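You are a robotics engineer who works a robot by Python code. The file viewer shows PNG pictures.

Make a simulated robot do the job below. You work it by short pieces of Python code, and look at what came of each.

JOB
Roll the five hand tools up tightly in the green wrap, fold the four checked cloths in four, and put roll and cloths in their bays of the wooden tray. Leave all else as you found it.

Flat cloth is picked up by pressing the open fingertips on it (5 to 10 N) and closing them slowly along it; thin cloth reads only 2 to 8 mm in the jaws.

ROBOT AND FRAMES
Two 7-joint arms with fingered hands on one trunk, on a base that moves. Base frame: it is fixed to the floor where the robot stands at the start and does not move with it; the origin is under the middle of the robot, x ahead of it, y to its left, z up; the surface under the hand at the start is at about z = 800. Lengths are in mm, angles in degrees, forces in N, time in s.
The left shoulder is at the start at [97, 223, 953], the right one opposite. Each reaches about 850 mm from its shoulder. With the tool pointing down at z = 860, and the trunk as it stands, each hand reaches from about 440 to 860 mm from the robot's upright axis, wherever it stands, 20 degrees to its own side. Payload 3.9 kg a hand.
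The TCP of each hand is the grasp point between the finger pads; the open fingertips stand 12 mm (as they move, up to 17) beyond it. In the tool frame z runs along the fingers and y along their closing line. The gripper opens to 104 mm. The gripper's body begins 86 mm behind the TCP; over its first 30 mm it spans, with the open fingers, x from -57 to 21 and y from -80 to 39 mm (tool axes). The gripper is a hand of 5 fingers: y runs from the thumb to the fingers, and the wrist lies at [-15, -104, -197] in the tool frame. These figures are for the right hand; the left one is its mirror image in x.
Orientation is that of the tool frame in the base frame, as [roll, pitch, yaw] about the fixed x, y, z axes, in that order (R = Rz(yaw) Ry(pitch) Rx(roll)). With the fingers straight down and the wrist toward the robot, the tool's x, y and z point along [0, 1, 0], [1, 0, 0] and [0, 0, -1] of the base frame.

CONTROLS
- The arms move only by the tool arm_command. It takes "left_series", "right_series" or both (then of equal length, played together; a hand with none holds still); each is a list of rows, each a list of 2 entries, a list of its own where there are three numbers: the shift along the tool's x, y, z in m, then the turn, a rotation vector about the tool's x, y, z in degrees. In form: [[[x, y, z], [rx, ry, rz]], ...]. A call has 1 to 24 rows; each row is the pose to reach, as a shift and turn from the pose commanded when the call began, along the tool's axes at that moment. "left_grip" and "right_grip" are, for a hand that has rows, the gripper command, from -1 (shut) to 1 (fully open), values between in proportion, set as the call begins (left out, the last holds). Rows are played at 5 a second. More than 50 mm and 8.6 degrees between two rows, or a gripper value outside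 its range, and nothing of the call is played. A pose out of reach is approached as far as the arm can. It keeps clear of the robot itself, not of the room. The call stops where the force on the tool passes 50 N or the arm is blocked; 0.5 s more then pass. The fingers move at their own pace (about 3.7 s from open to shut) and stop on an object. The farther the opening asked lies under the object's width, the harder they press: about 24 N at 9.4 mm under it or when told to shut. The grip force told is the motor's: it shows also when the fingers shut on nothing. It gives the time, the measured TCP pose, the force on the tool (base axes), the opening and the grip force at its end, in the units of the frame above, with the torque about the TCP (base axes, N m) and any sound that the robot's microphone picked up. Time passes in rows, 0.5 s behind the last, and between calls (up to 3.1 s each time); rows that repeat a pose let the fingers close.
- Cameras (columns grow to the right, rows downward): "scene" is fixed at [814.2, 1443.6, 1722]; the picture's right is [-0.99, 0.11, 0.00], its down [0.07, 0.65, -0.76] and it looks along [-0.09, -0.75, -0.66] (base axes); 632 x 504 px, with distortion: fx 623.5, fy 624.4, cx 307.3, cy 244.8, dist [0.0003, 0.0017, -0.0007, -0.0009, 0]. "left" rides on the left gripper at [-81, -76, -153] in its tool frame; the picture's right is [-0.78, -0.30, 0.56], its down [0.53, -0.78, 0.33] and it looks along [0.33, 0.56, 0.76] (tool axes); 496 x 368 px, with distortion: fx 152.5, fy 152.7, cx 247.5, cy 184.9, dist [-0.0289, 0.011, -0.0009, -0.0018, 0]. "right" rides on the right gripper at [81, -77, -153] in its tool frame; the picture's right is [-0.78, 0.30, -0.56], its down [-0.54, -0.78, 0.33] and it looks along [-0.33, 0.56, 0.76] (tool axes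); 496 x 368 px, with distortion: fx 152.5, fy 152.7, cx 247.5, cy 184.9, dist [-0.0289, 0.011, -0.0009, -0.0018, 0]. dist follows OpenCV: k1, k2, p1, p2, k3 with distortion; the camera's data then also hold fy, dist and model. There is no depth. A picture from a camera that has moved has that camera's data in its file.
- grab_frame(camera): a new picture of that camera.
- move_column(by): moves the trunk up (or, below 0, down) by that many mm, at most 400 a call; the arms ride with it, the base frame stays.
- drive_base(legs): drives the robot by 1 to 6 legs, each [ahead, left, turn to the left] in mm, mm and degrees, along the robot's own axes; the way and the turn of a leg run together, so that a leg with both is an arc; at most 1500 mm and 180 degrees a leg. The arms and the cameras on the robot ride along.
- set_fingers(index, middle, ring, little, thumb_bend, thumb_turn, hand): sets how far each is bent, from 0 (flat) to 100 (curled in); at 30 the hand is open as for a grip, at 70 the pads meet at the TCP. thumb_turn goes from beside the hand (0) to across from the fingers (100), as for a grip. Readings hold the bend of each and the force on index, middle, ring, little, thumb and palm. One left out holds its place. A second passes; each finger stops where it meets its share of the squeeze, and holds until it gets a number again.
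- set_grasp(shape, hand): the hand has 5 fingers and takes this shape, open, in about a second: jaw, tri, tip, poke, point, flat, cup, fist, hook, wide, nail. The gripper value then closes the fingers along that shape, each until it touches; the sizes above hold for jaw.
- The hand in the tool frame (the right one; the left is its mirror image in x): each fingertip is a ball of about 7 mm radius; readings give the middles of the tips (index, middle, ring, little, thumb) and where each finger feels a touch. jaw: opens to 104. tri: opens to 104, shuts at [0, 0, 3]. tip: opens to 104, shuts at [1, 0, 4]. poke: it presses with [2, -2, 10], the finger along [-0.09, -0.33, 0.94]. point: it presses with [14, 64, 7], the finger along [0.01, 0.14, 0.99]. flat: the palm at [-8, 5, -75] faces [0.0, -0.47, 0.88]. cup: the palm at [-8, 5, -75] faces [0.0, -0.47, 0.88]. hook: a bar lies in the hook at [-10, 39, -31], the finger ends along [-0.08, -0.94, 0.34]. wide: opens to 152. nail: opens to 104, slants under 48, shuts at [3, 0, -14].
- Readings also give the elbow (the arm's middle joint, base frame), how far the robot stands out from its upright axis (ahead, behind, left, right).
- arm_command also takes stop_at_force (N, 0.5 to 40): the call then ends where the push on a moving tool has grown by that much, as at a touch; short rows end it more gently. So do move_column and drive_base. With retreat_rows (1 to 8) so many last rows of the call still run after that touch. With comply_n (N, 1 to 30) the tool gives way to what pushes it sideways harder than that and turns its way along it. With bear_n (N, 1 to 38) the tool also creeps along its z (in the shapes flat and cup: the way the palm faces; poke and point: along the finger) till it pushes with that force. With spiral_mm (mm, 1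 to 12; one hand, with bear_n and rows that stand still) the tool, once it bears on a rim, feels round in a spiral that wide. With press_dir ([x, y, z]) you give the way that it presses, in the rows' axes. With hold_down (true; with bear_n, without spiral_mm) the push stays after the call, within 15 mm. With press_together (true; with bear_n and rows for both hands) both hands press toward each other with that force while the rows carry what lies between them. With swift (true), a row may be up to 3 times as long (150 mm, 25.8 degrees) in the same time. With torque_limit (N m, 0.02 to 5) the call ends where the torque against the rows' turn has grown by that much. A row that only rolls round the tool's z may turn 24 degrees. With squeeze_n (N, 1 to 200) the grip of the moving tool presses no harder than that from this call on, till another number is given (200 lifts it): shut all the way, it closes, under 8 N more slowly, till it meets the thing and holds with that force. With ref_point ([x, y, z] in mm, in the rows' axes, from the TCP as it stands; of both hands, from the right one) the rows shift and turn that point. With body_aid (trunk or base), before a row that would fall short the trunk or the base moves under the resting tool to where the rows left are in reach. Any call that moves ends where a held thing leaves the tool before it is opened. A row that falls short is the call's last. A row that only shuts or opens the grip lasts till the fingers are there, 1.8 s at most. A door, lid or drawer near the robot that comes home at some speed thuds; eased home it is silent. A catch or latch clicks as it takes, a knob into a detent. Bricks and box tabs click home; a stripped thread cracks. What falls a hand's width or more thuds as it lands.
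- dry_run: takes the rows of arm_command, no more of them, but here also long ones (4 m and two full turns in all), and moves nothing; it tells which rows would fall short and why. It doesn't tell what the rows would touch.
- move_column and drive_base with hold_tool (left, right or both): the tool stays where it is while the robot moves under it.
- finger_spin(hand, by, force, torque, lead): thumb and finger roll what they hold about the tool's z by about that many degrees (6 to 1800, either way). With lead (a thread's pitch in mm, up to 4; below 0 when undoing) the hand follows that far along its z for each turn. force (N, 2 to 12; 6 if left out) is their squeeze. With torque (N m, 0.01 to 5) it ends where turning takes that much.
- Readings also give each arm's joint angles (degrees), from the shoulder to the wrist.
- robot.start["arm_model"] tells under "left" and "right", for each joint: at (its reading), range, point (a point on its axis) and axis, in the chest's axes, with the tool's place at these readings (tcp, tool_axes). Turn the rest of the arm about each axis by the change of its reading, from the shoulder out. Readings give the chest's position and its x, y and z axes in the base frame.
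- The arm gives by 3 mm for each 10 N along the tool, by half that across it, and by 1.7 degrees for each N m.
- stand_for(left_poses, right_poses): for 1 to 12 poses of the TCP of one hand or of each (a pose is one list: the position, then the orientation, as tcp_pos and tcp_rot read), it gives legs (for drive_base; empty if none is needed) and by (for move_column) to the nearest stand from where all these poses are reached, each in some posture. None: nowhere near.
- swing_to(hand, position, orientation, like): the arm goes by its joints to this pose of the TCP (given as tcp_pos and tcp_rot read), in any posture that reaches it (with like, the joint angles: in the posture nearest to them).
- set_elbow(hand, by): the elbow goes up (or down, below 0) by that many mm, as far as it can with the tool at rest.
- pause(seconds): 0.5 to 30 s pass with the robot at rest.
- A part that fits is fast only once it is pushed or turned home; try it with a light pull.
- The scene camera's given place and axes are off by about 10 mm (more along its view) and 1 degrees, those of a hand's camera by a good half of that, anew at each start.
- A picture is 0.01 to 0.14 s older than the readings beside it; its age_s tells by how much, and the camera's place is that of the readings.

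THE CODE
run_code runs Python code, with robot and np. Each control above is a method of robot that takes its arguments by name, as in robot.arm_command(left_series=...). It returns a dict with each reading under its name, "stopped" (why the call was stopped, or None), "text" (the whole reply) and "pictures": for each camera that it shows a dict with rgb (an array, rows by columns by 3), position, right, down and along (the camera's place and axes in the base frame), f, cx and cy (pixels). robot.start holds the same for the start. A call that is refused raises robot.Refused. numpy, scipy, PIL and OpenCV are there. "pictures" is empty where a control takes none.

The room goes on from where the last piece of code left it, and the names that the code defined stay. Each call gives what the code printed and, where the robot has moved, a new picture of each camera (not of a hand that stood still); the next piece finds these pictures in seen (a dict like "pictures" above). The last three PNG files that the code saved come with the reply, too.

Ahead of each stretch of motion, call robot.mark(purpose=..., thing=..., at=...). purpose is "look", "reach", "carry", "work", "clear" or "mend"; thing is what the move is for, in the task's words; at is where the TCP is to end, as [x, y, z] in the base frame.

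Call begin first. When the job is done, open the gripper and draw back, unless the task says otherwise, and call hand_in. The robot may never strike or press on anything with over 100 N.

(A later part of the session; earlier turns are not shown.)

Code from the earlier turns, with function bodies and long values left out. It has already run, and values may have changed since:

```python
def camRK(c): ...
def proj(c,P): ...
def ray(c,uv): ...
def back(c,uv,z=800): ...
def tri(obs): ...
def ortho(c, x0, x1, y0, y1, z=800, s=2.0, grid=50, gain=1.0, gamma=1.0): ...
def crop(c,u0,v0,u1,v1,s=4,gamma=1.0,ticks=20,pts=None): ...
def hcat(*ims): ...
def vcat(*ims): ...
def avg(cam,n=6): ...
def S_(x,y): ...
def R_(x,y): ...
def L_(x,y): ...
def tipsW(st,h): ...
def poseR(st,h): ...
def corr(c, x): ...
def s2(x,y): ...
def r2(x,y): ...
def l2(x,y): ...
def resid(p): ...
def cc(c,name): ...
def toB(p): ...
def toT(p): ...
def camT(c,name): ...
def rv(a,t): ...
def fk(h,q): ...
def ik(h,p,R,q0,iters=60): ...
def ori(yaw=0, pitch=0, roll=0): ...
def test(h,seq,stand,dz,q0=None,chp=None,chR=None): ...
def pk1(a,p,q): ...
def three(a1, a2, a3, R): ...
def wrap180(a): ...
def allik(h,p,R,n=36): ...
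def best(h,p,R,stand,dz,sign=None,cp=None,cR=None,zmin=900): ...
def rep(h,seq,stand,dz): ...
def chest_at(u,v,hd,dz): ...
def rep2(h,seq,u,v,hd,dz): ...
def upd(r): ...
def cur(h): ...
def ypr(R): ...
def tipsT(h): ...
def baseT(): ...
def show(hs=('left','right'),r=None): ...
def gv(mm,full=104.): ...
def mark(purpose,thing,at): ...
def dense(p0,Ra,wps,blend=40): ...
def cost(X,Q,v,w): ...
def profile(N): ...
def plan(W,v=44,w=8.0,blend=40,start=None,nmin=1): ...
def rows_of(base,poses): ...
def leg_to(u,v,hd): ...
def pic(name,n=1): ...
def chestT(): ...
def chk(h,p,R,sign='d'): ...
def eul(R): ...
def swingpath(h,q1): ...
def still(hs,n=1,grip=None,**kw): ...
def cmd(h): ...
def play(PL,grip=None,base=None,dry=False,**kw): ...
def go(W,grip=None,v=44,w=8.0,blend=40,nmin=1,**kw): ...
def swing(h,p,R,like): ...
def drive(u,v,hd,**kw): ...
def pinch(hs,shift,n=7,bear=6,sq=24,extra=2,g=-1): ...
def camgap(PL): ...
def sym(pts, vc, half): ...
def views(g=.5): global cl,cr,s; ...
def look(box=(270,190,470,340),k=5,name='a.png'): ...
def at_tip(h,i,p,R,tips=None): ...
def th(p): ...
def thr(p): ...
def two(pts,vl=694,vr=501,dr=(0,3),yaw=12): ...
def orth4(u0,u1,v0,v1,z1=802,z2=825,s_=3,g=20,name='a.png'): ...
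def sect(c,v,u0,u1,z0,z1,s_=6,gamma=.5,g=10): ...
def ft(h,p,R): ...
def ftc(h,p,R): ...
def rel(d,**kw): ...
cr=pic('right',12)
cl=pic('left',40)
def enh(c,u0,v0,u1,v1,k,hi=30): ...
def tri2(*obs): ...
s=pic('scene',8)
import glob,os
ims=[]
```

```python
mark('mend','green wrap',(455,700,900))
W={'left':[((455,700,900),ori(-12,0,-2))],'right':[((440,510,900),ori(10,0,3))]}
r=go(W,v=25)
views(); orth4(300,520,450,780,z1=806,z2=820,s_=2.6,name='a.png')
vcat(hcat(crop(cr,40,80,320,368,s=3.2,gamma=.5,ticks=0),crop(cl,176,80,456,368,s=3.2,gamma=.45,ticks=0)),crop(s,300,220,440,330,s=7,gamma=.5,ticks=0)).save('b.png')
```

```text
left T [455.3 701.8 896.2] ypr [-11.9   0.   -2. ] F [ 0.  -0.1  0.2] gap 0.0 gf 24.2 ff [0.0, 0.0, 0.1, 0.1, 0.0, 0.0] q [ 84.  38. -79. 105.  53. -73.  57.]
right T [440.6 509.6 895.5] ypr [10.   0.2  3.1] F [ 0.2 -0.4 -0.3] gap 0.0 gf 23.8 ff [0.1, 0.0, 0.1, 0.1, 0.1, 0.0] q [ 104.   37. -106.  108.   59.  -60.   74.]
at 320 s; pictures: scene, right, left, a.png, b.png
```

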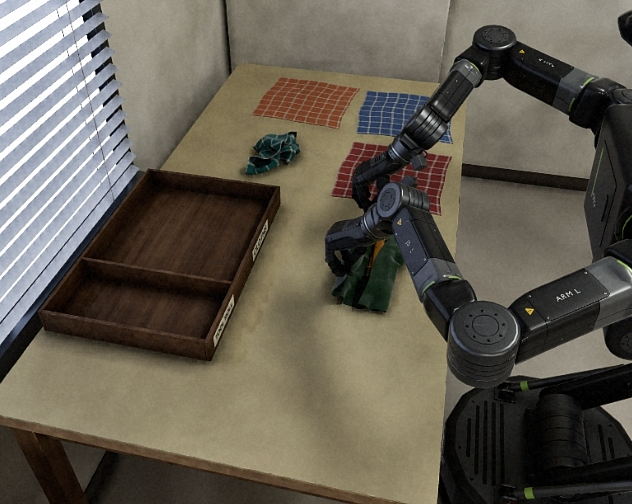

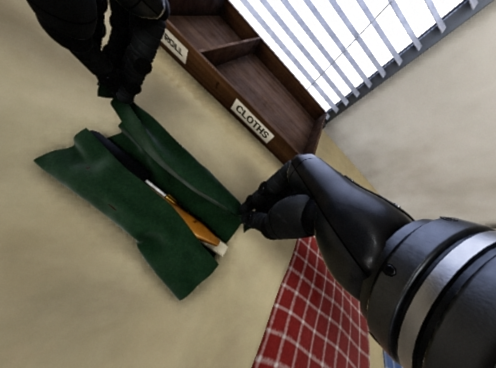

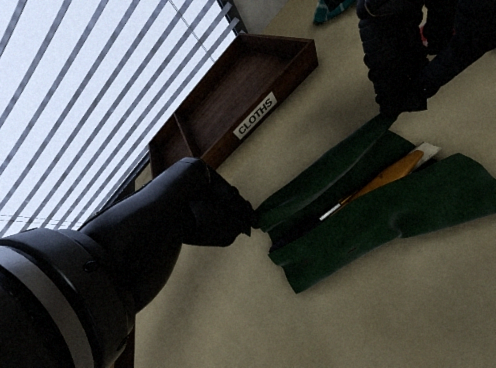

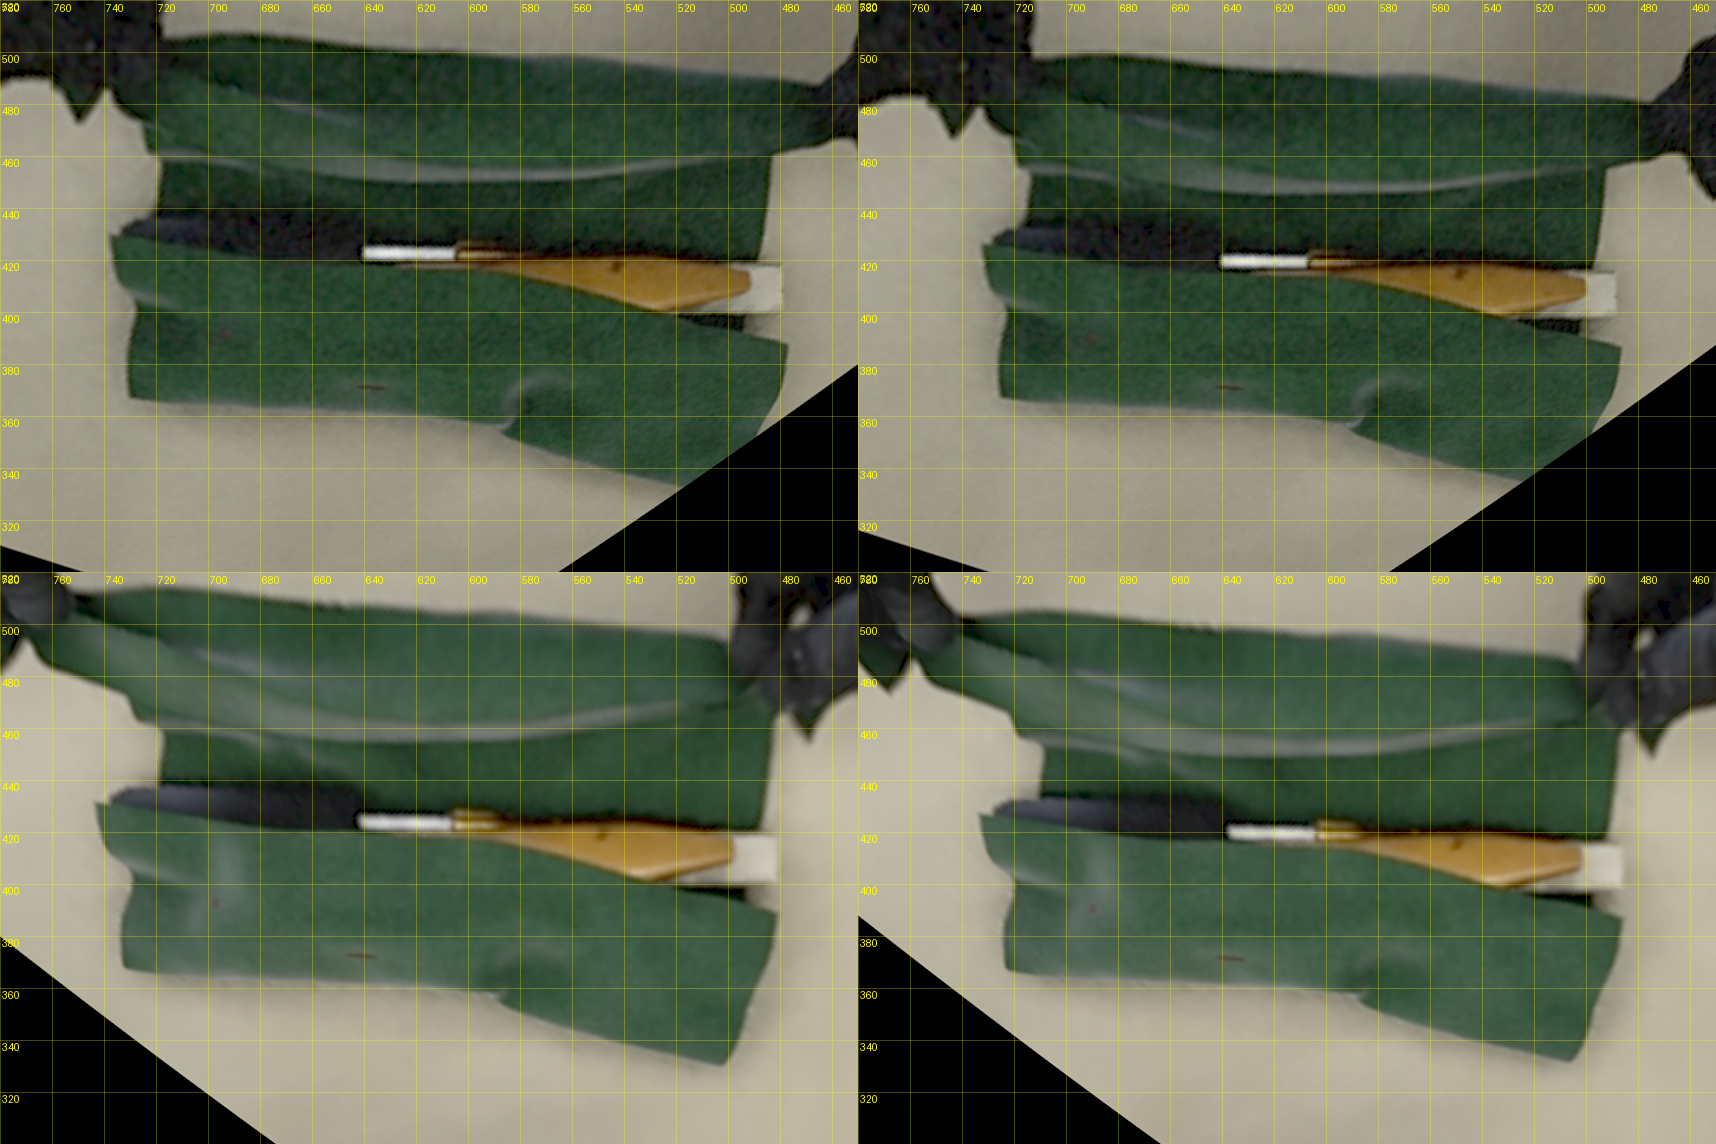

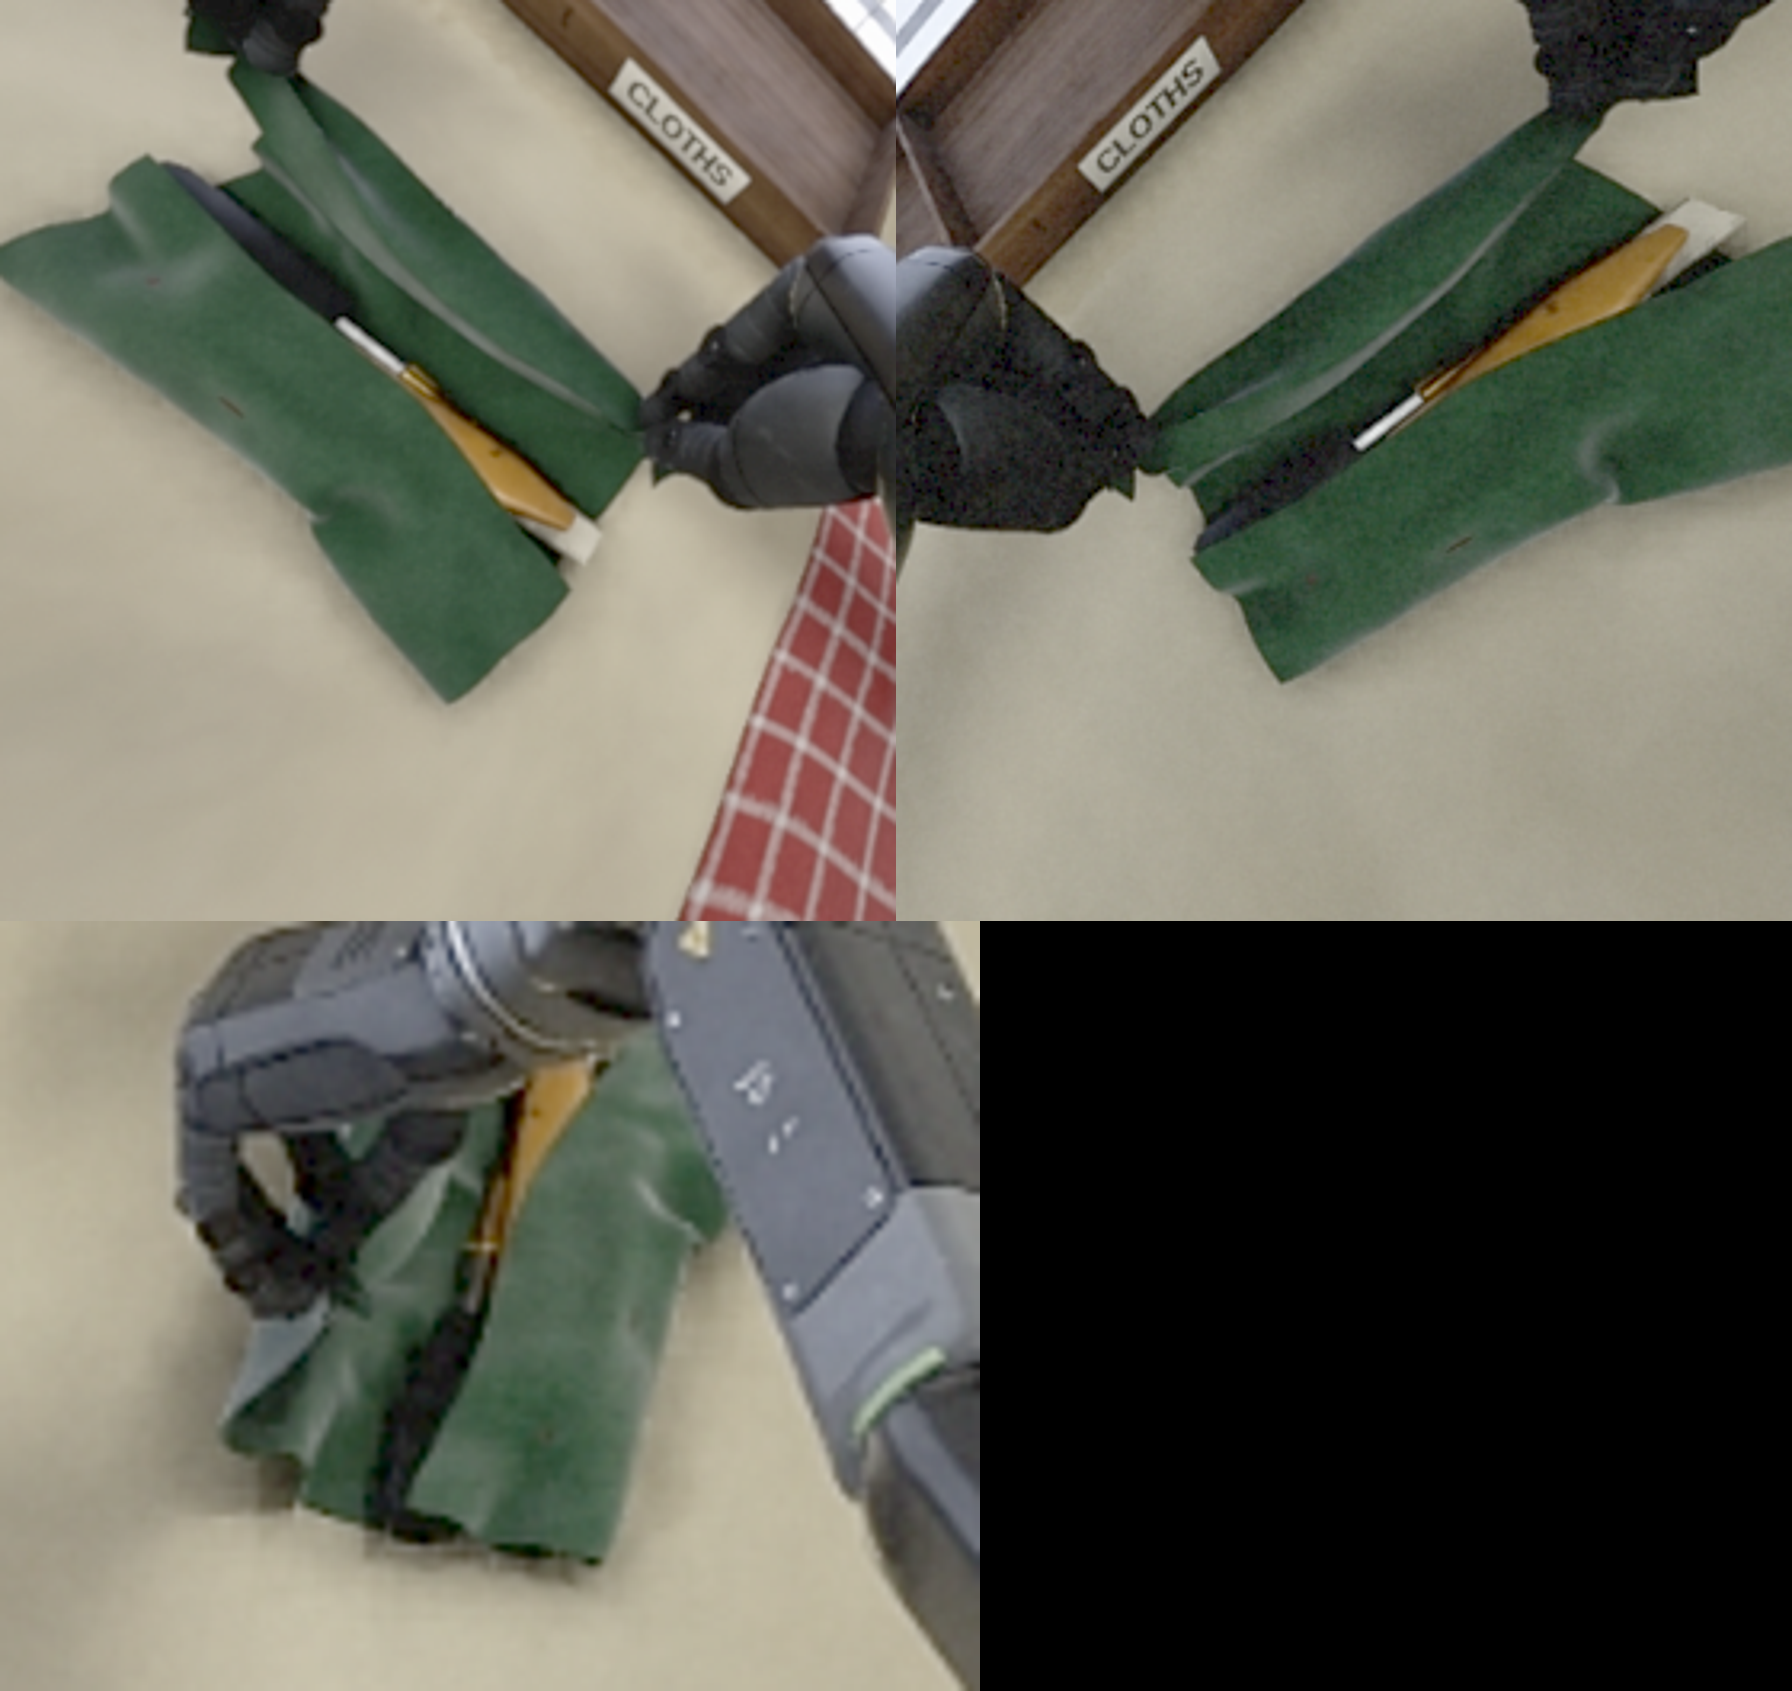

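```python
mark('mend','green wrap',(385,704,925))
W={'left':[((388,704,925),ori(-14,0,-2))],'right':[((358,514,928),ori(6,0,5))]}
PL=plan(W,v=16,start={h:cmd(h) for h in W}); print(camgap(PL),len(PL['left']))
r=play(PL)
def lk2(u0=280,u1=500):
    views(); orth4(u0,u1,450,780,z1=806,z2=820,s_=2.6,name='a.png')
    vcat(hcat(crop(cr,40,60,320,330,s=3.2,gamma=.5,ticks=0),crop(cl,176,60,456,330,s=3.2,gamma=.45,ticks=0)),crop(s,310,220,450,335,s=7,gamma=.5,ticks=0)).save('b.png')
lk2()
```

```text
75.05979568323617 7
left T [387.9 705.7 921. ] ypr [-13.8   0.1  -2.2] F [ 0.3 -0.  -0.1] gap 0.0 gf 24.1 ff [0.0, 0.0, 0.0, 0.1, 0.0, 0.1] q [ 86.  44. -78. 120.  55. -78.  63.]
right T [358.4 513.7 924.1] ypr [6.1 0.6 5.1] F [ 0.1 -0.3 -0.5] gap 0.0 gf 23.8 ff [0.0, 0.0, 0.0, 0.0, 0.0, 0.1] q [ 108.   41. -103.  126.   59.  -71.   88.]
at 322 s; pictures: scene, right, left, a.png, b.png
```

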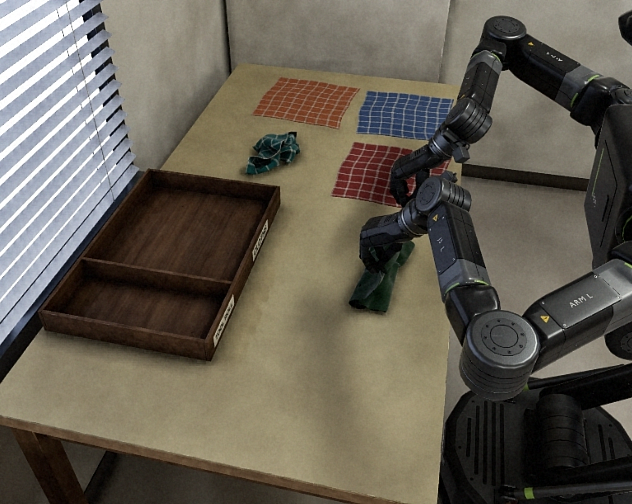

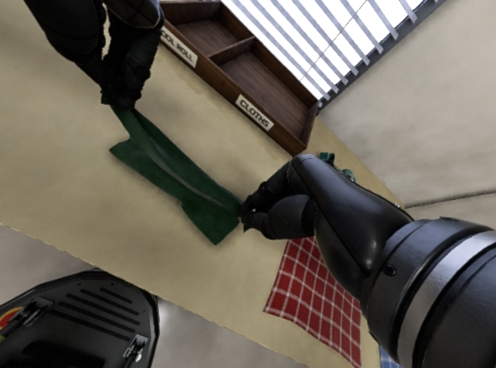

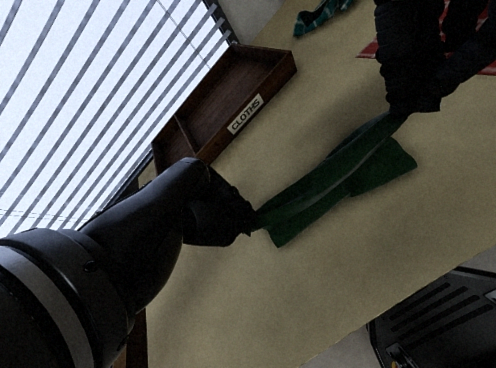

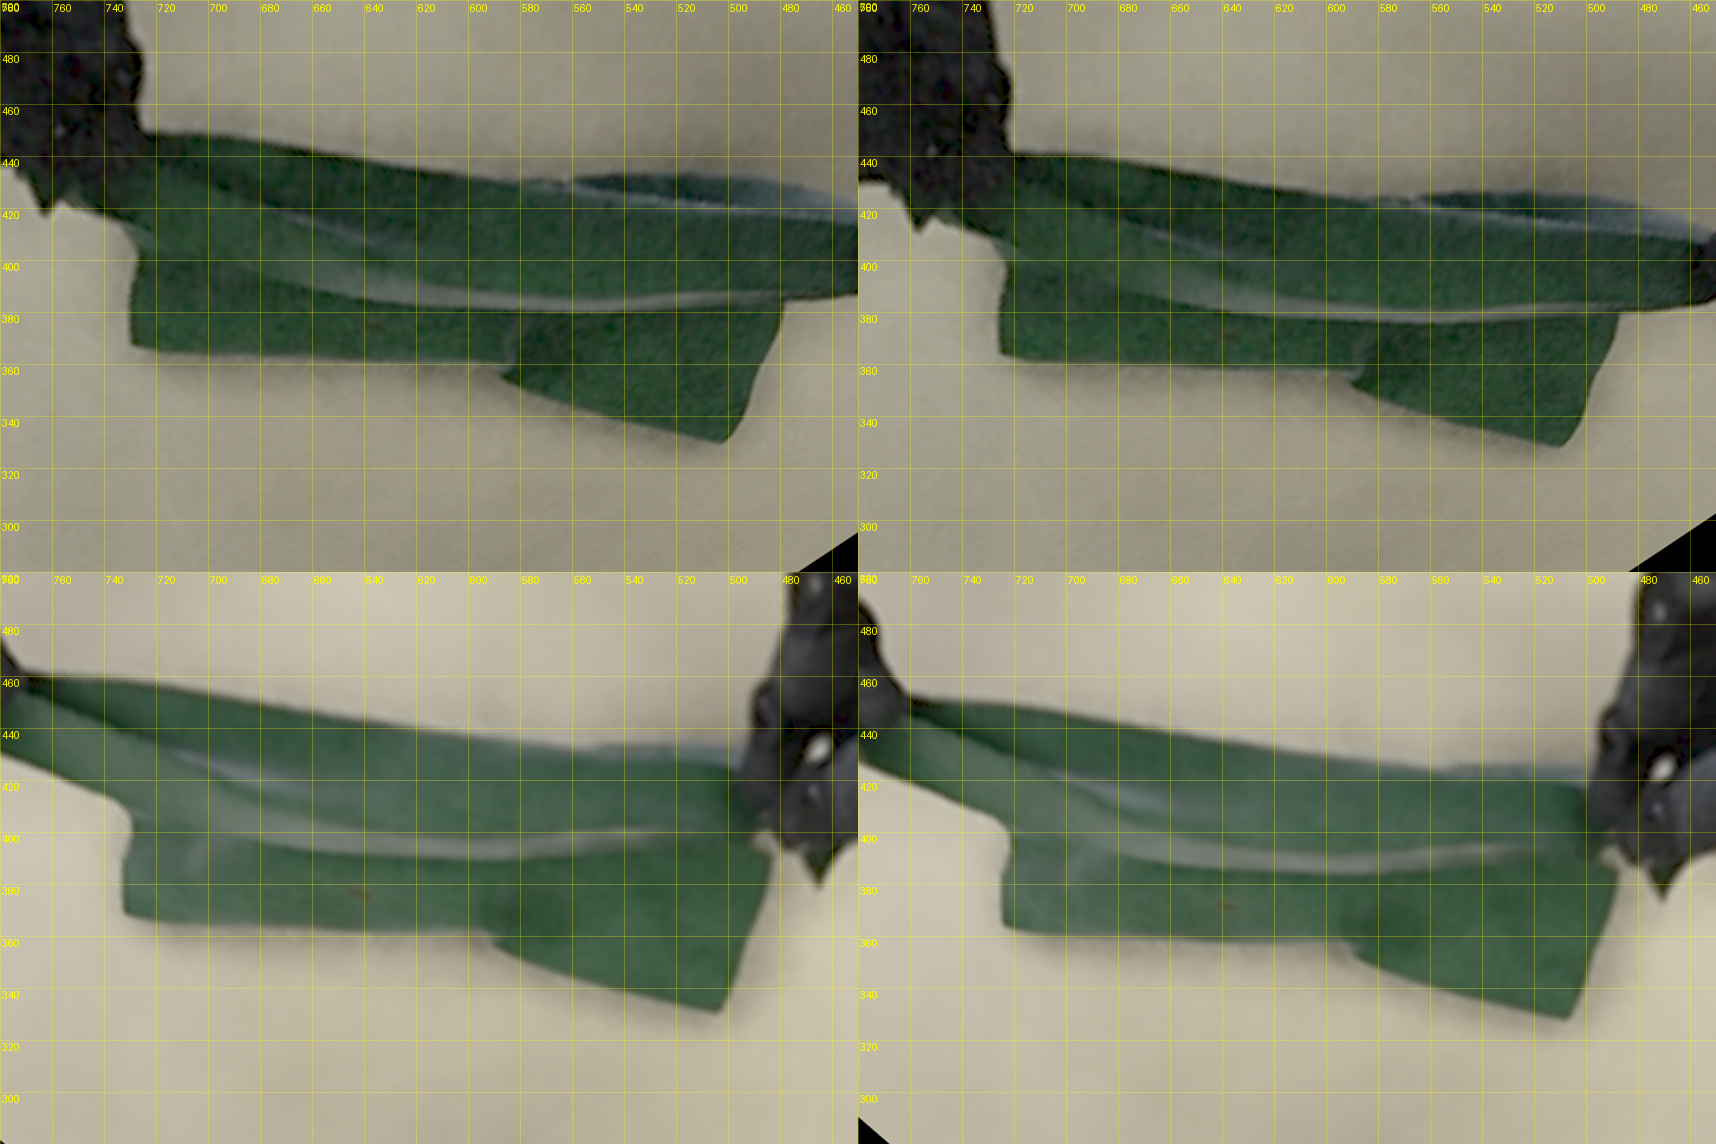

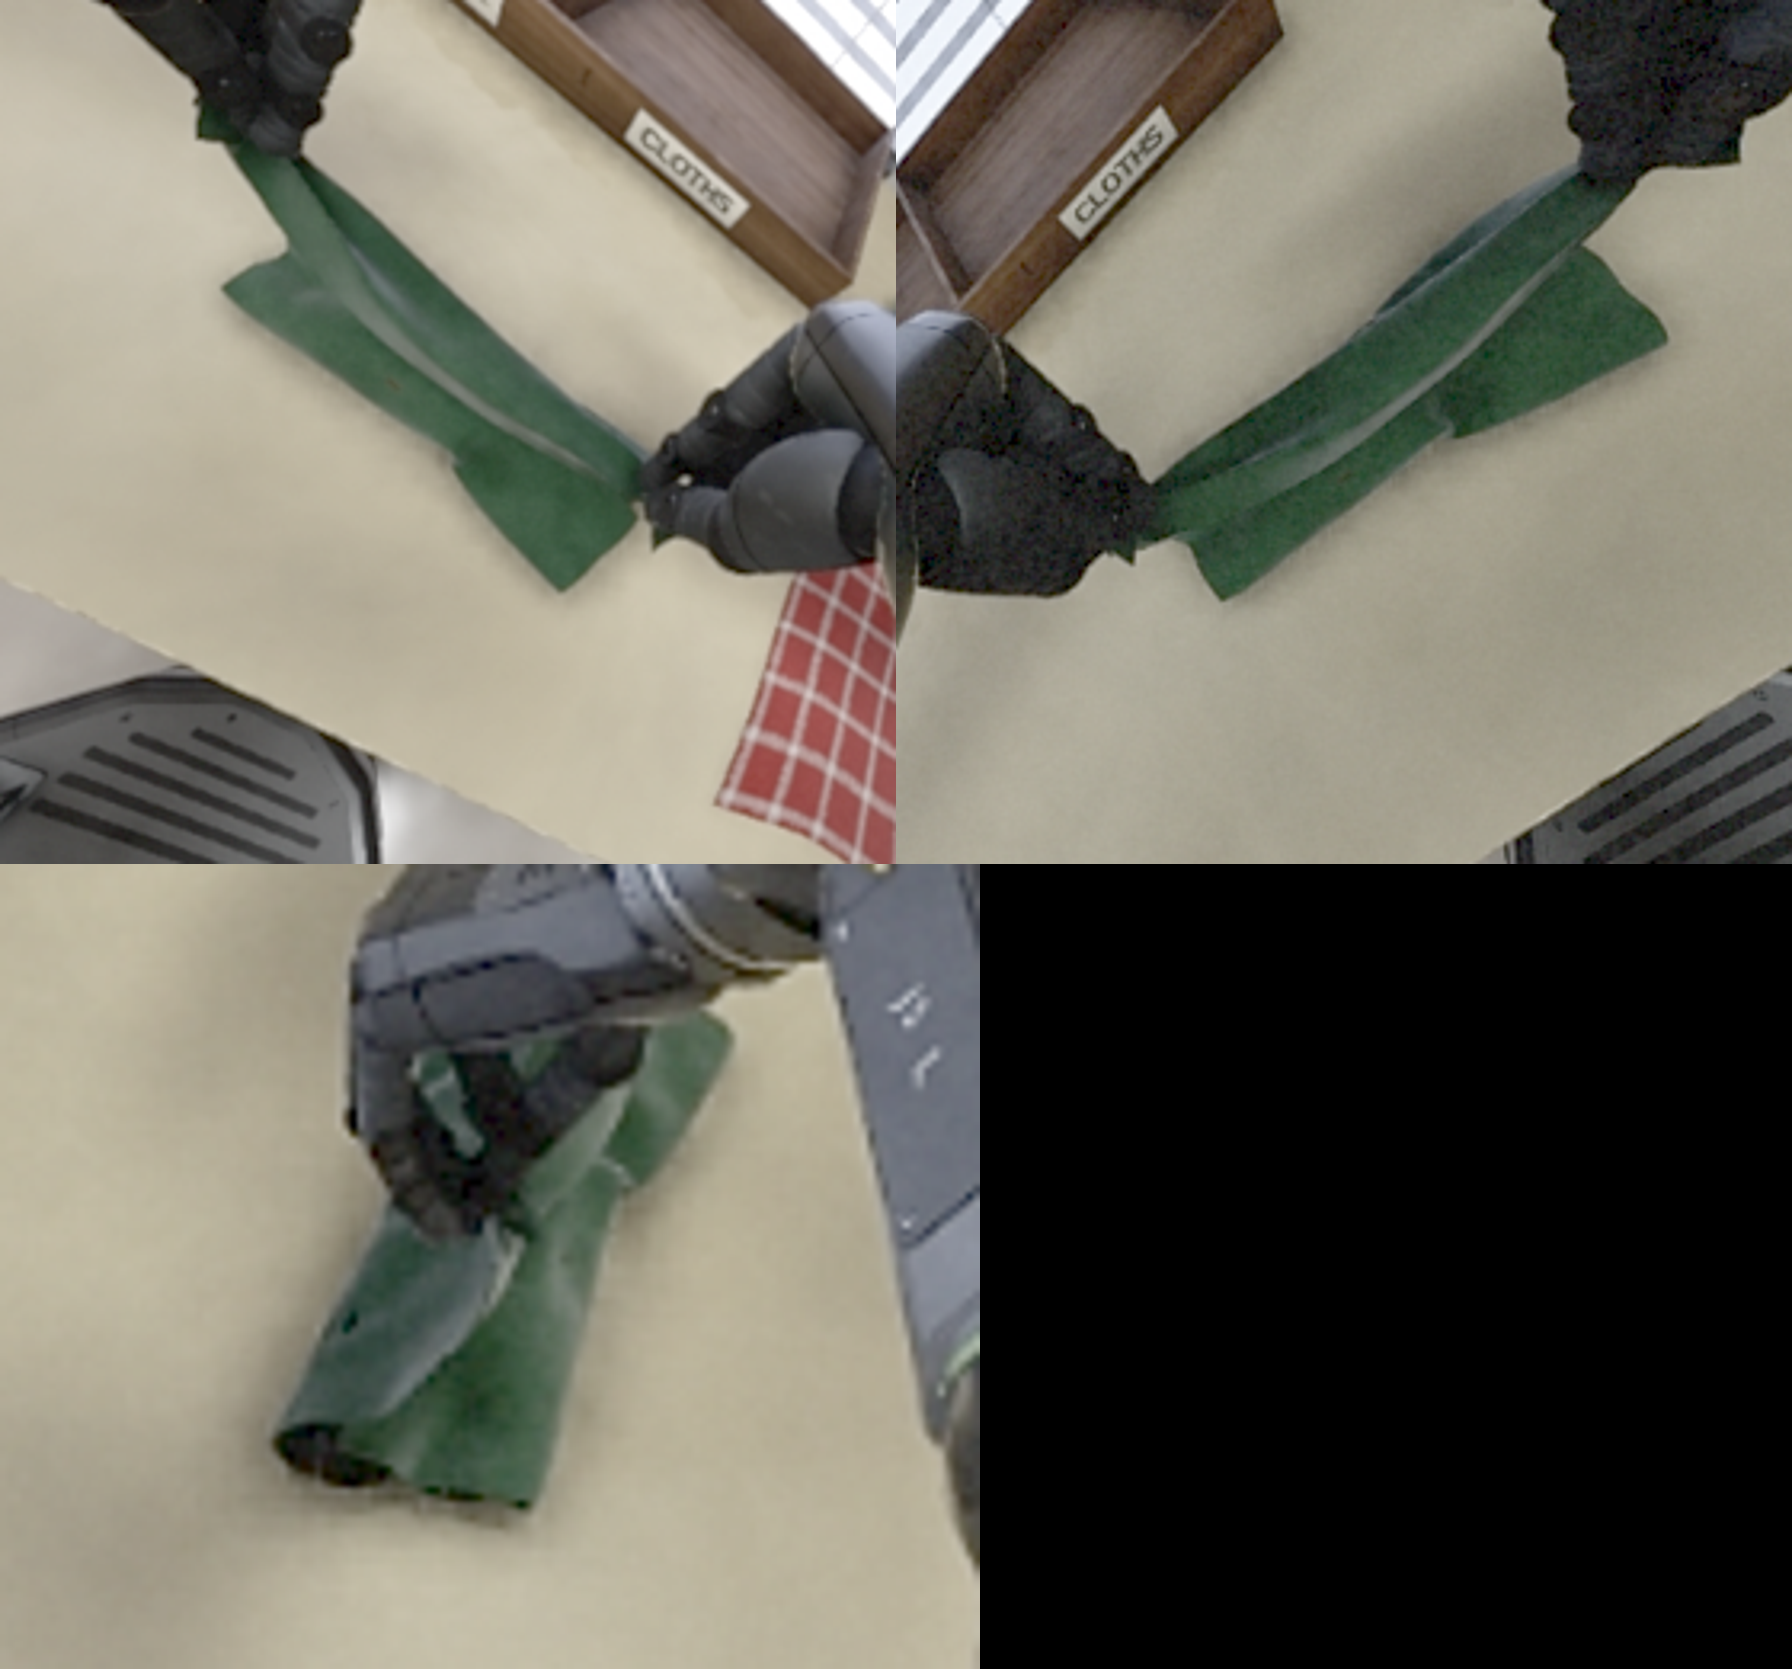

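```python
W={'left':[((378,704,917),ori(-16,0,-3))],'right':[((326,521,936),ori(2,0,9))]}
PL=plan(W,v=12,start={h:cmd(h) for h in W}); print(camgap(PL),len(PL['left']))
r=play(PL)
lk2()
```

```text
81.38119211137881 4
left T [378.2 706.  913.1] ypr [-15.9   0.3  -3.3] F [ 0.1 -0.1  0.2] gap 0.0 gf 24.3 ff [0.1, 0.1, 0.0, 0.1, 0.1, 0.1] q [ 84.  46. -78. 122.  55. -76.  62.]
right T [326.3 520.9 932. ] ypr [2.1 0.5 9.1] F [-0.  -0.3 -0.6] gap 0.0 gf 23.8 ff [0.0, 0.1, 0.0, 0.0, 0.1, 0.0] q [ 108.   42. -101.  132.   58.  -74.   98.]
at 323 s; pictures: scene, right, left, a.png, b.png
```

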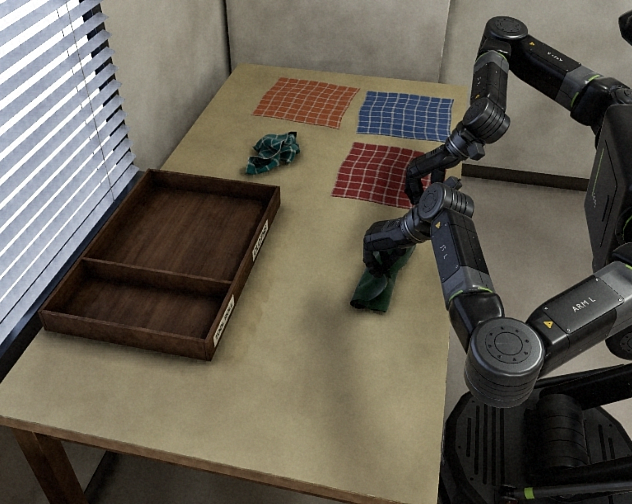

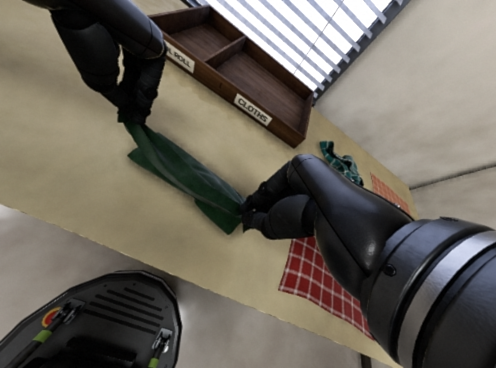

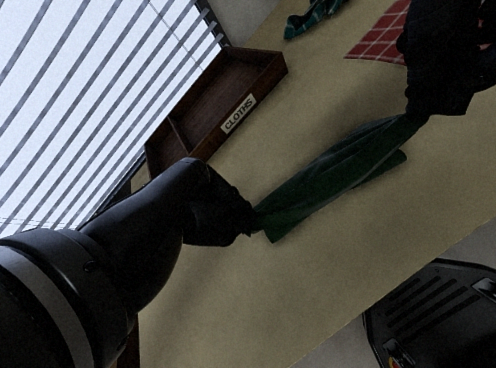

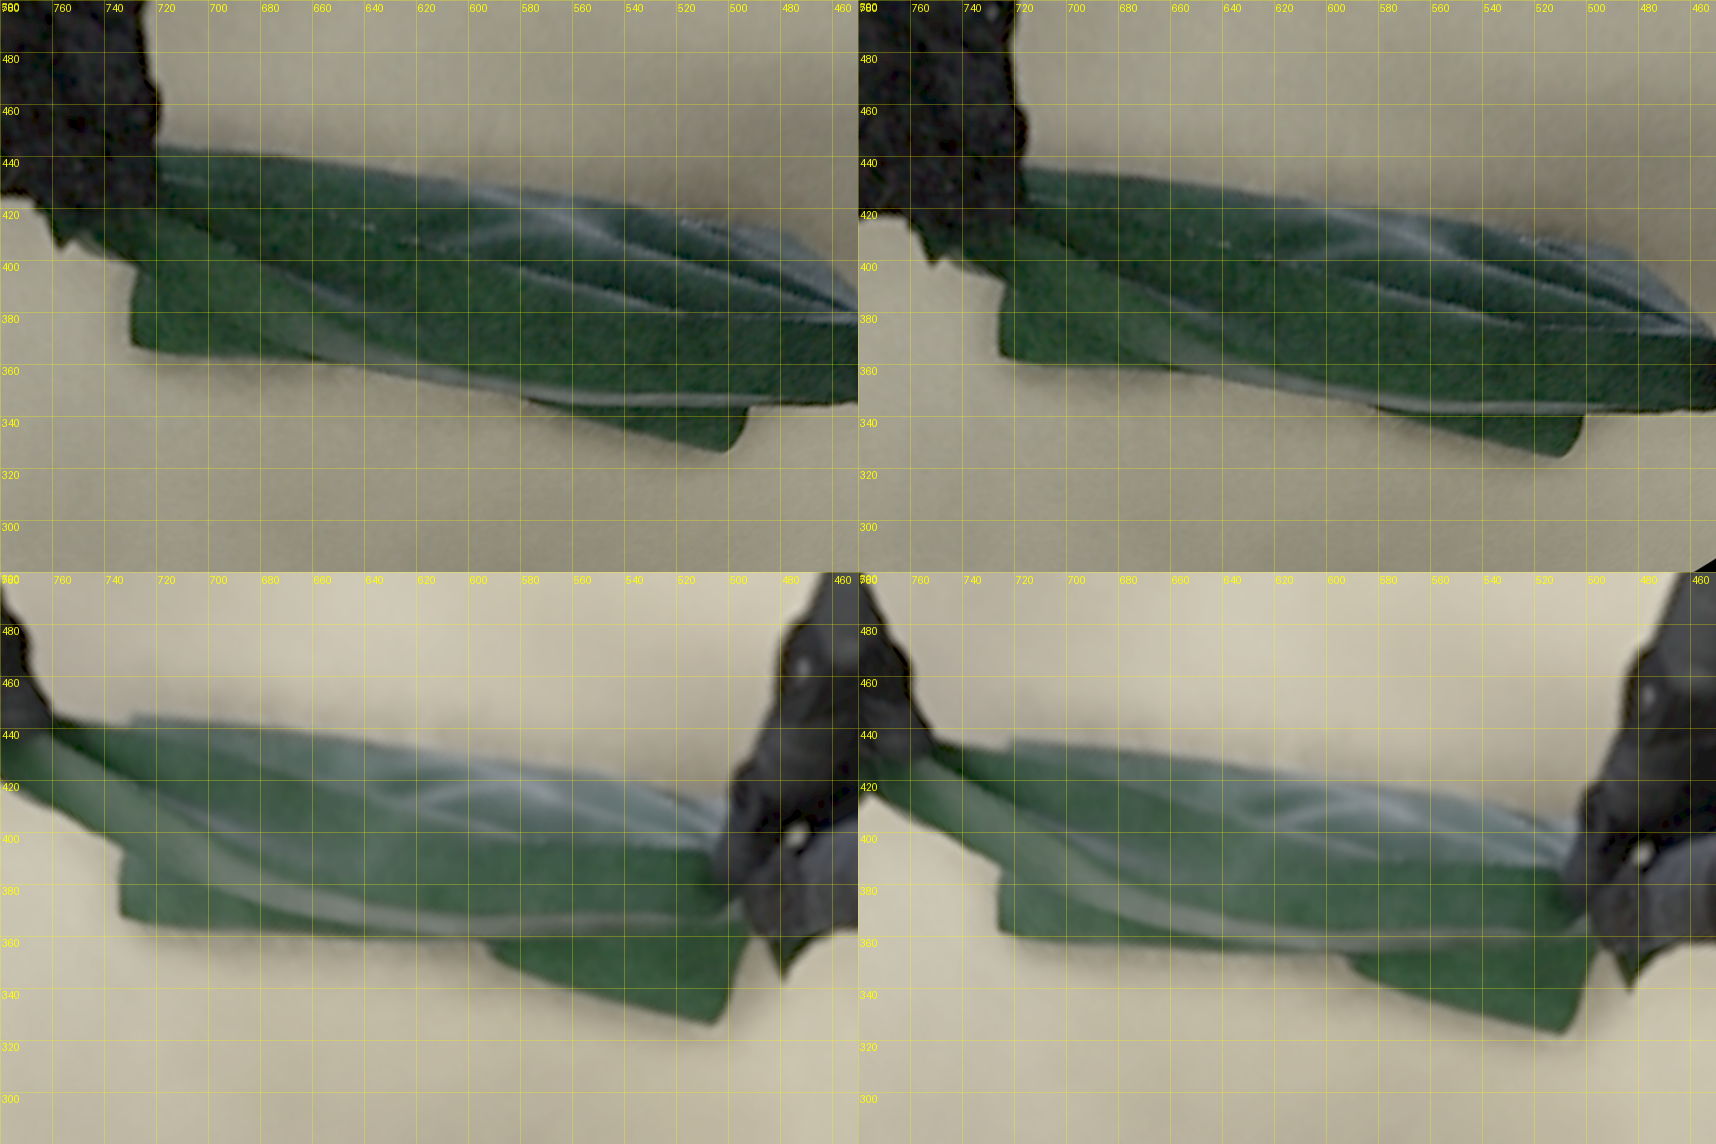

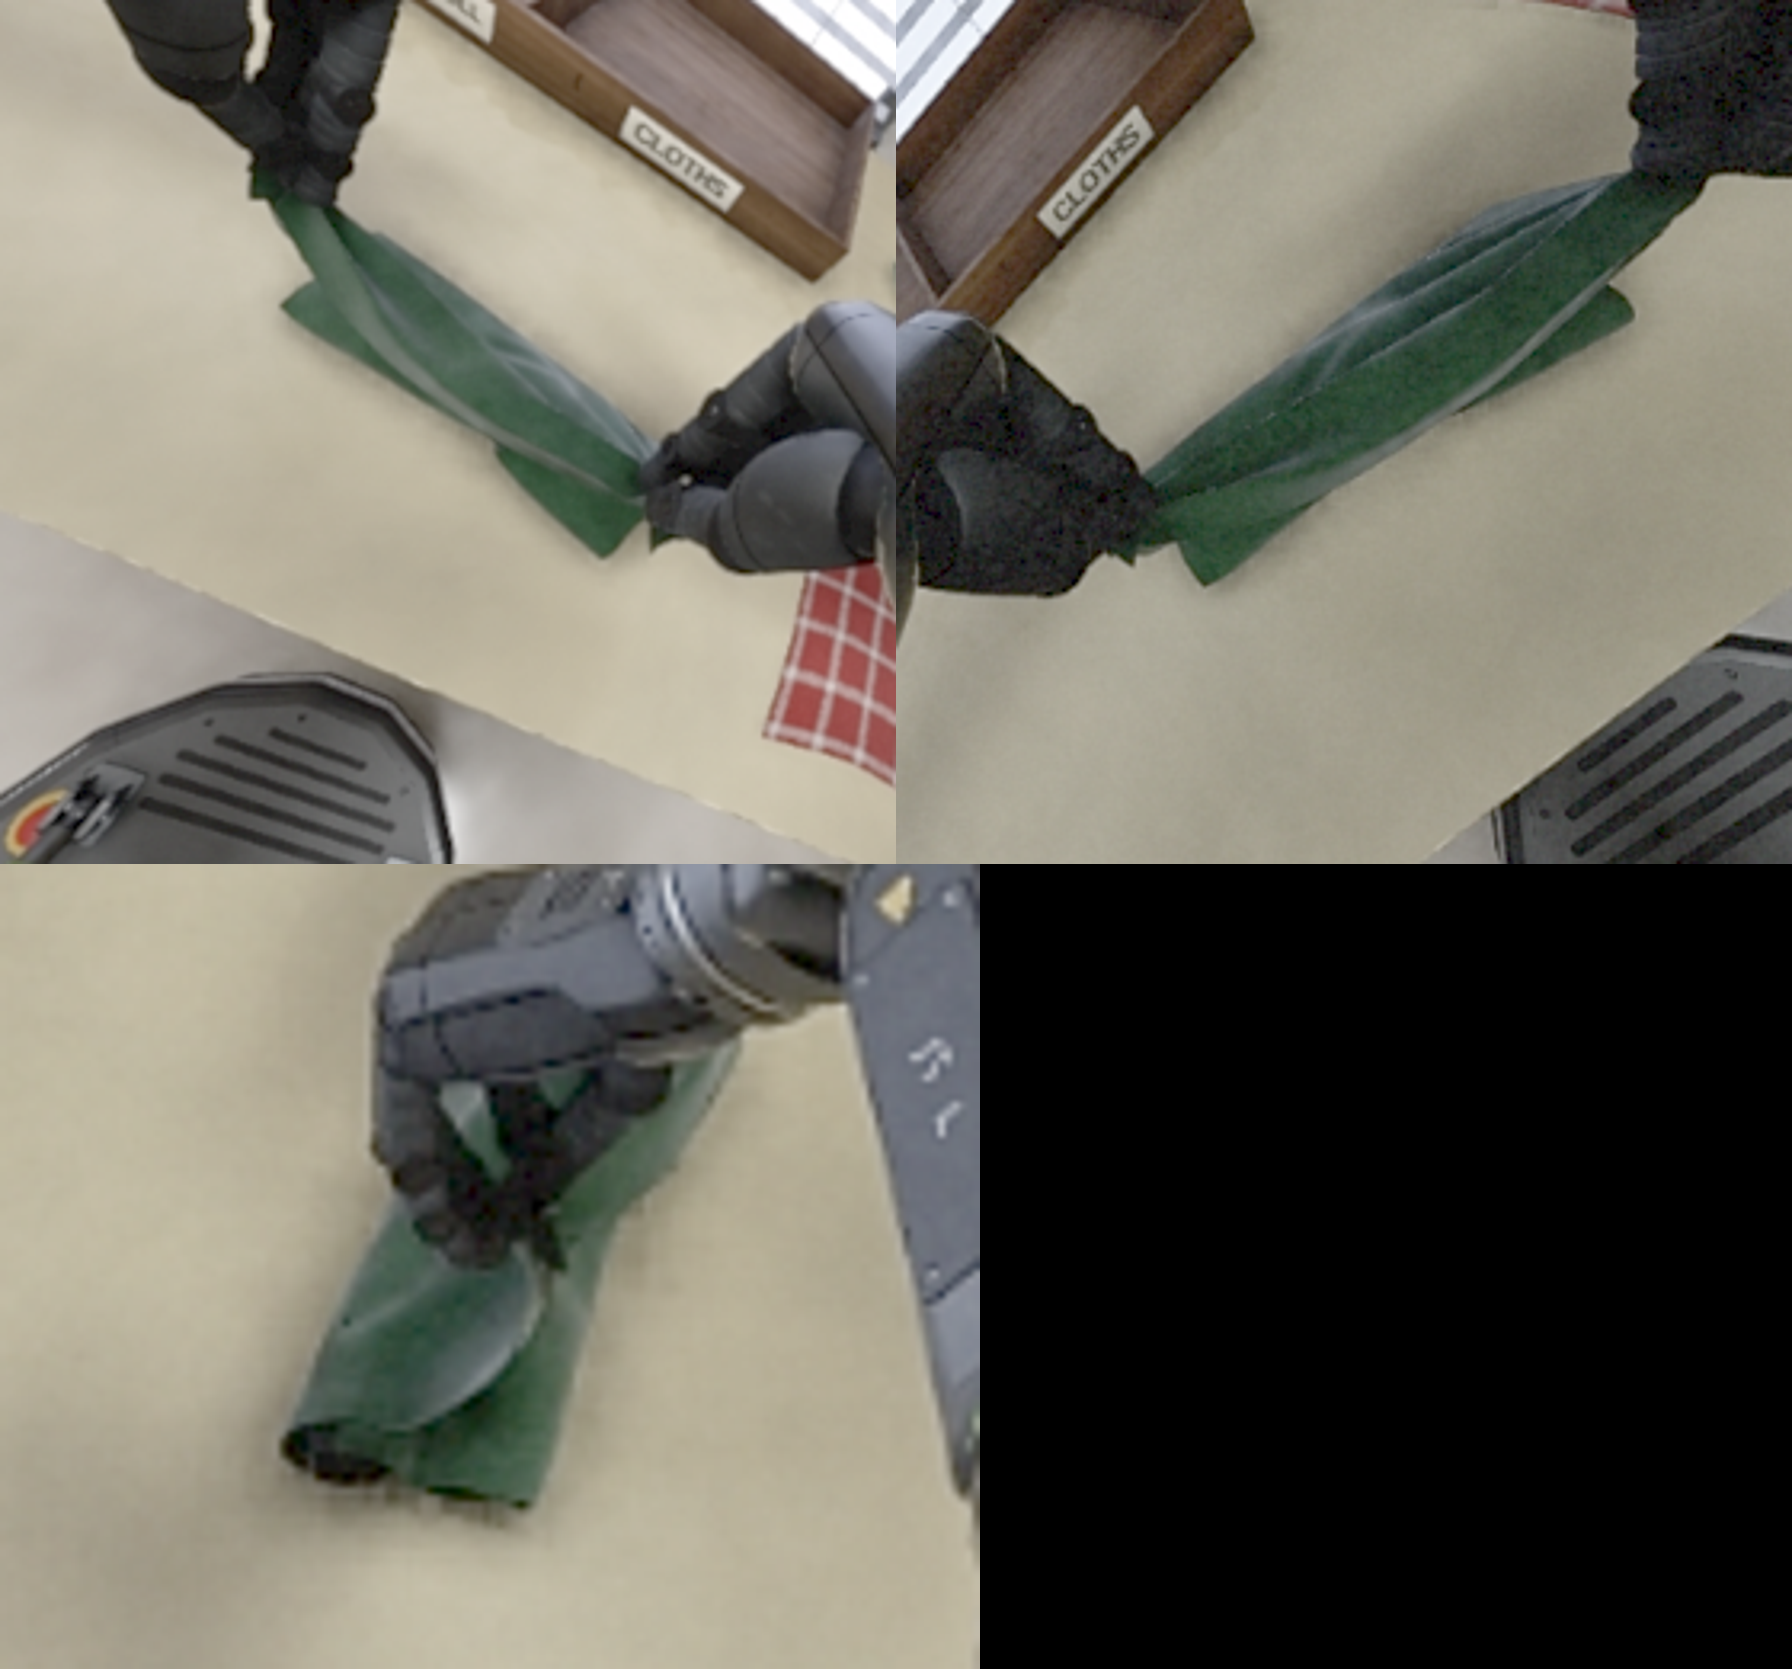

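```python
mark('mend','green wrap',(572,681,820))
Rl=ori(-14,5,-2); Rr=ori(6,5,5)
W={'left':[((440,700,922),Rl),((530,686,870),Rl),((574,681,822),Rl)],'right':[((415,510,925),Rr),((508,495,870),Rr),((553,490,822),Rr)]}
PL=plan(W,v=30,start={h:cmd(h) for h in W}); print(camgap(PL),len(PL['left']))
r=play(PL)
lk2(380,600)
```

```text
73.32086825524249 11
left T [573.5 682.6 817.9] ypr [-14.2   5.   -2.1] F [ 0.1 -0.1  0. ] gap 0.0 gf 23.9 ff [0.0, 0.0, 0.1, 0.0, 0.0, 0.0] q [ 81.  20. -80.  62.  61. -59.  33.]
right T [552.8 489.9 817. ] ypr [6.2 5.3 5.2] F [-0.4  0.2  0.2] gap 0.0 gf 23.9 ff [0.0, 0.0, 0.0, 0.0, 0.0, 0.0] q [  94.   26. -105.   72.   71.  -49.   53.]
at 326 s; pictures: scene, right, left, a.png, b.png
```

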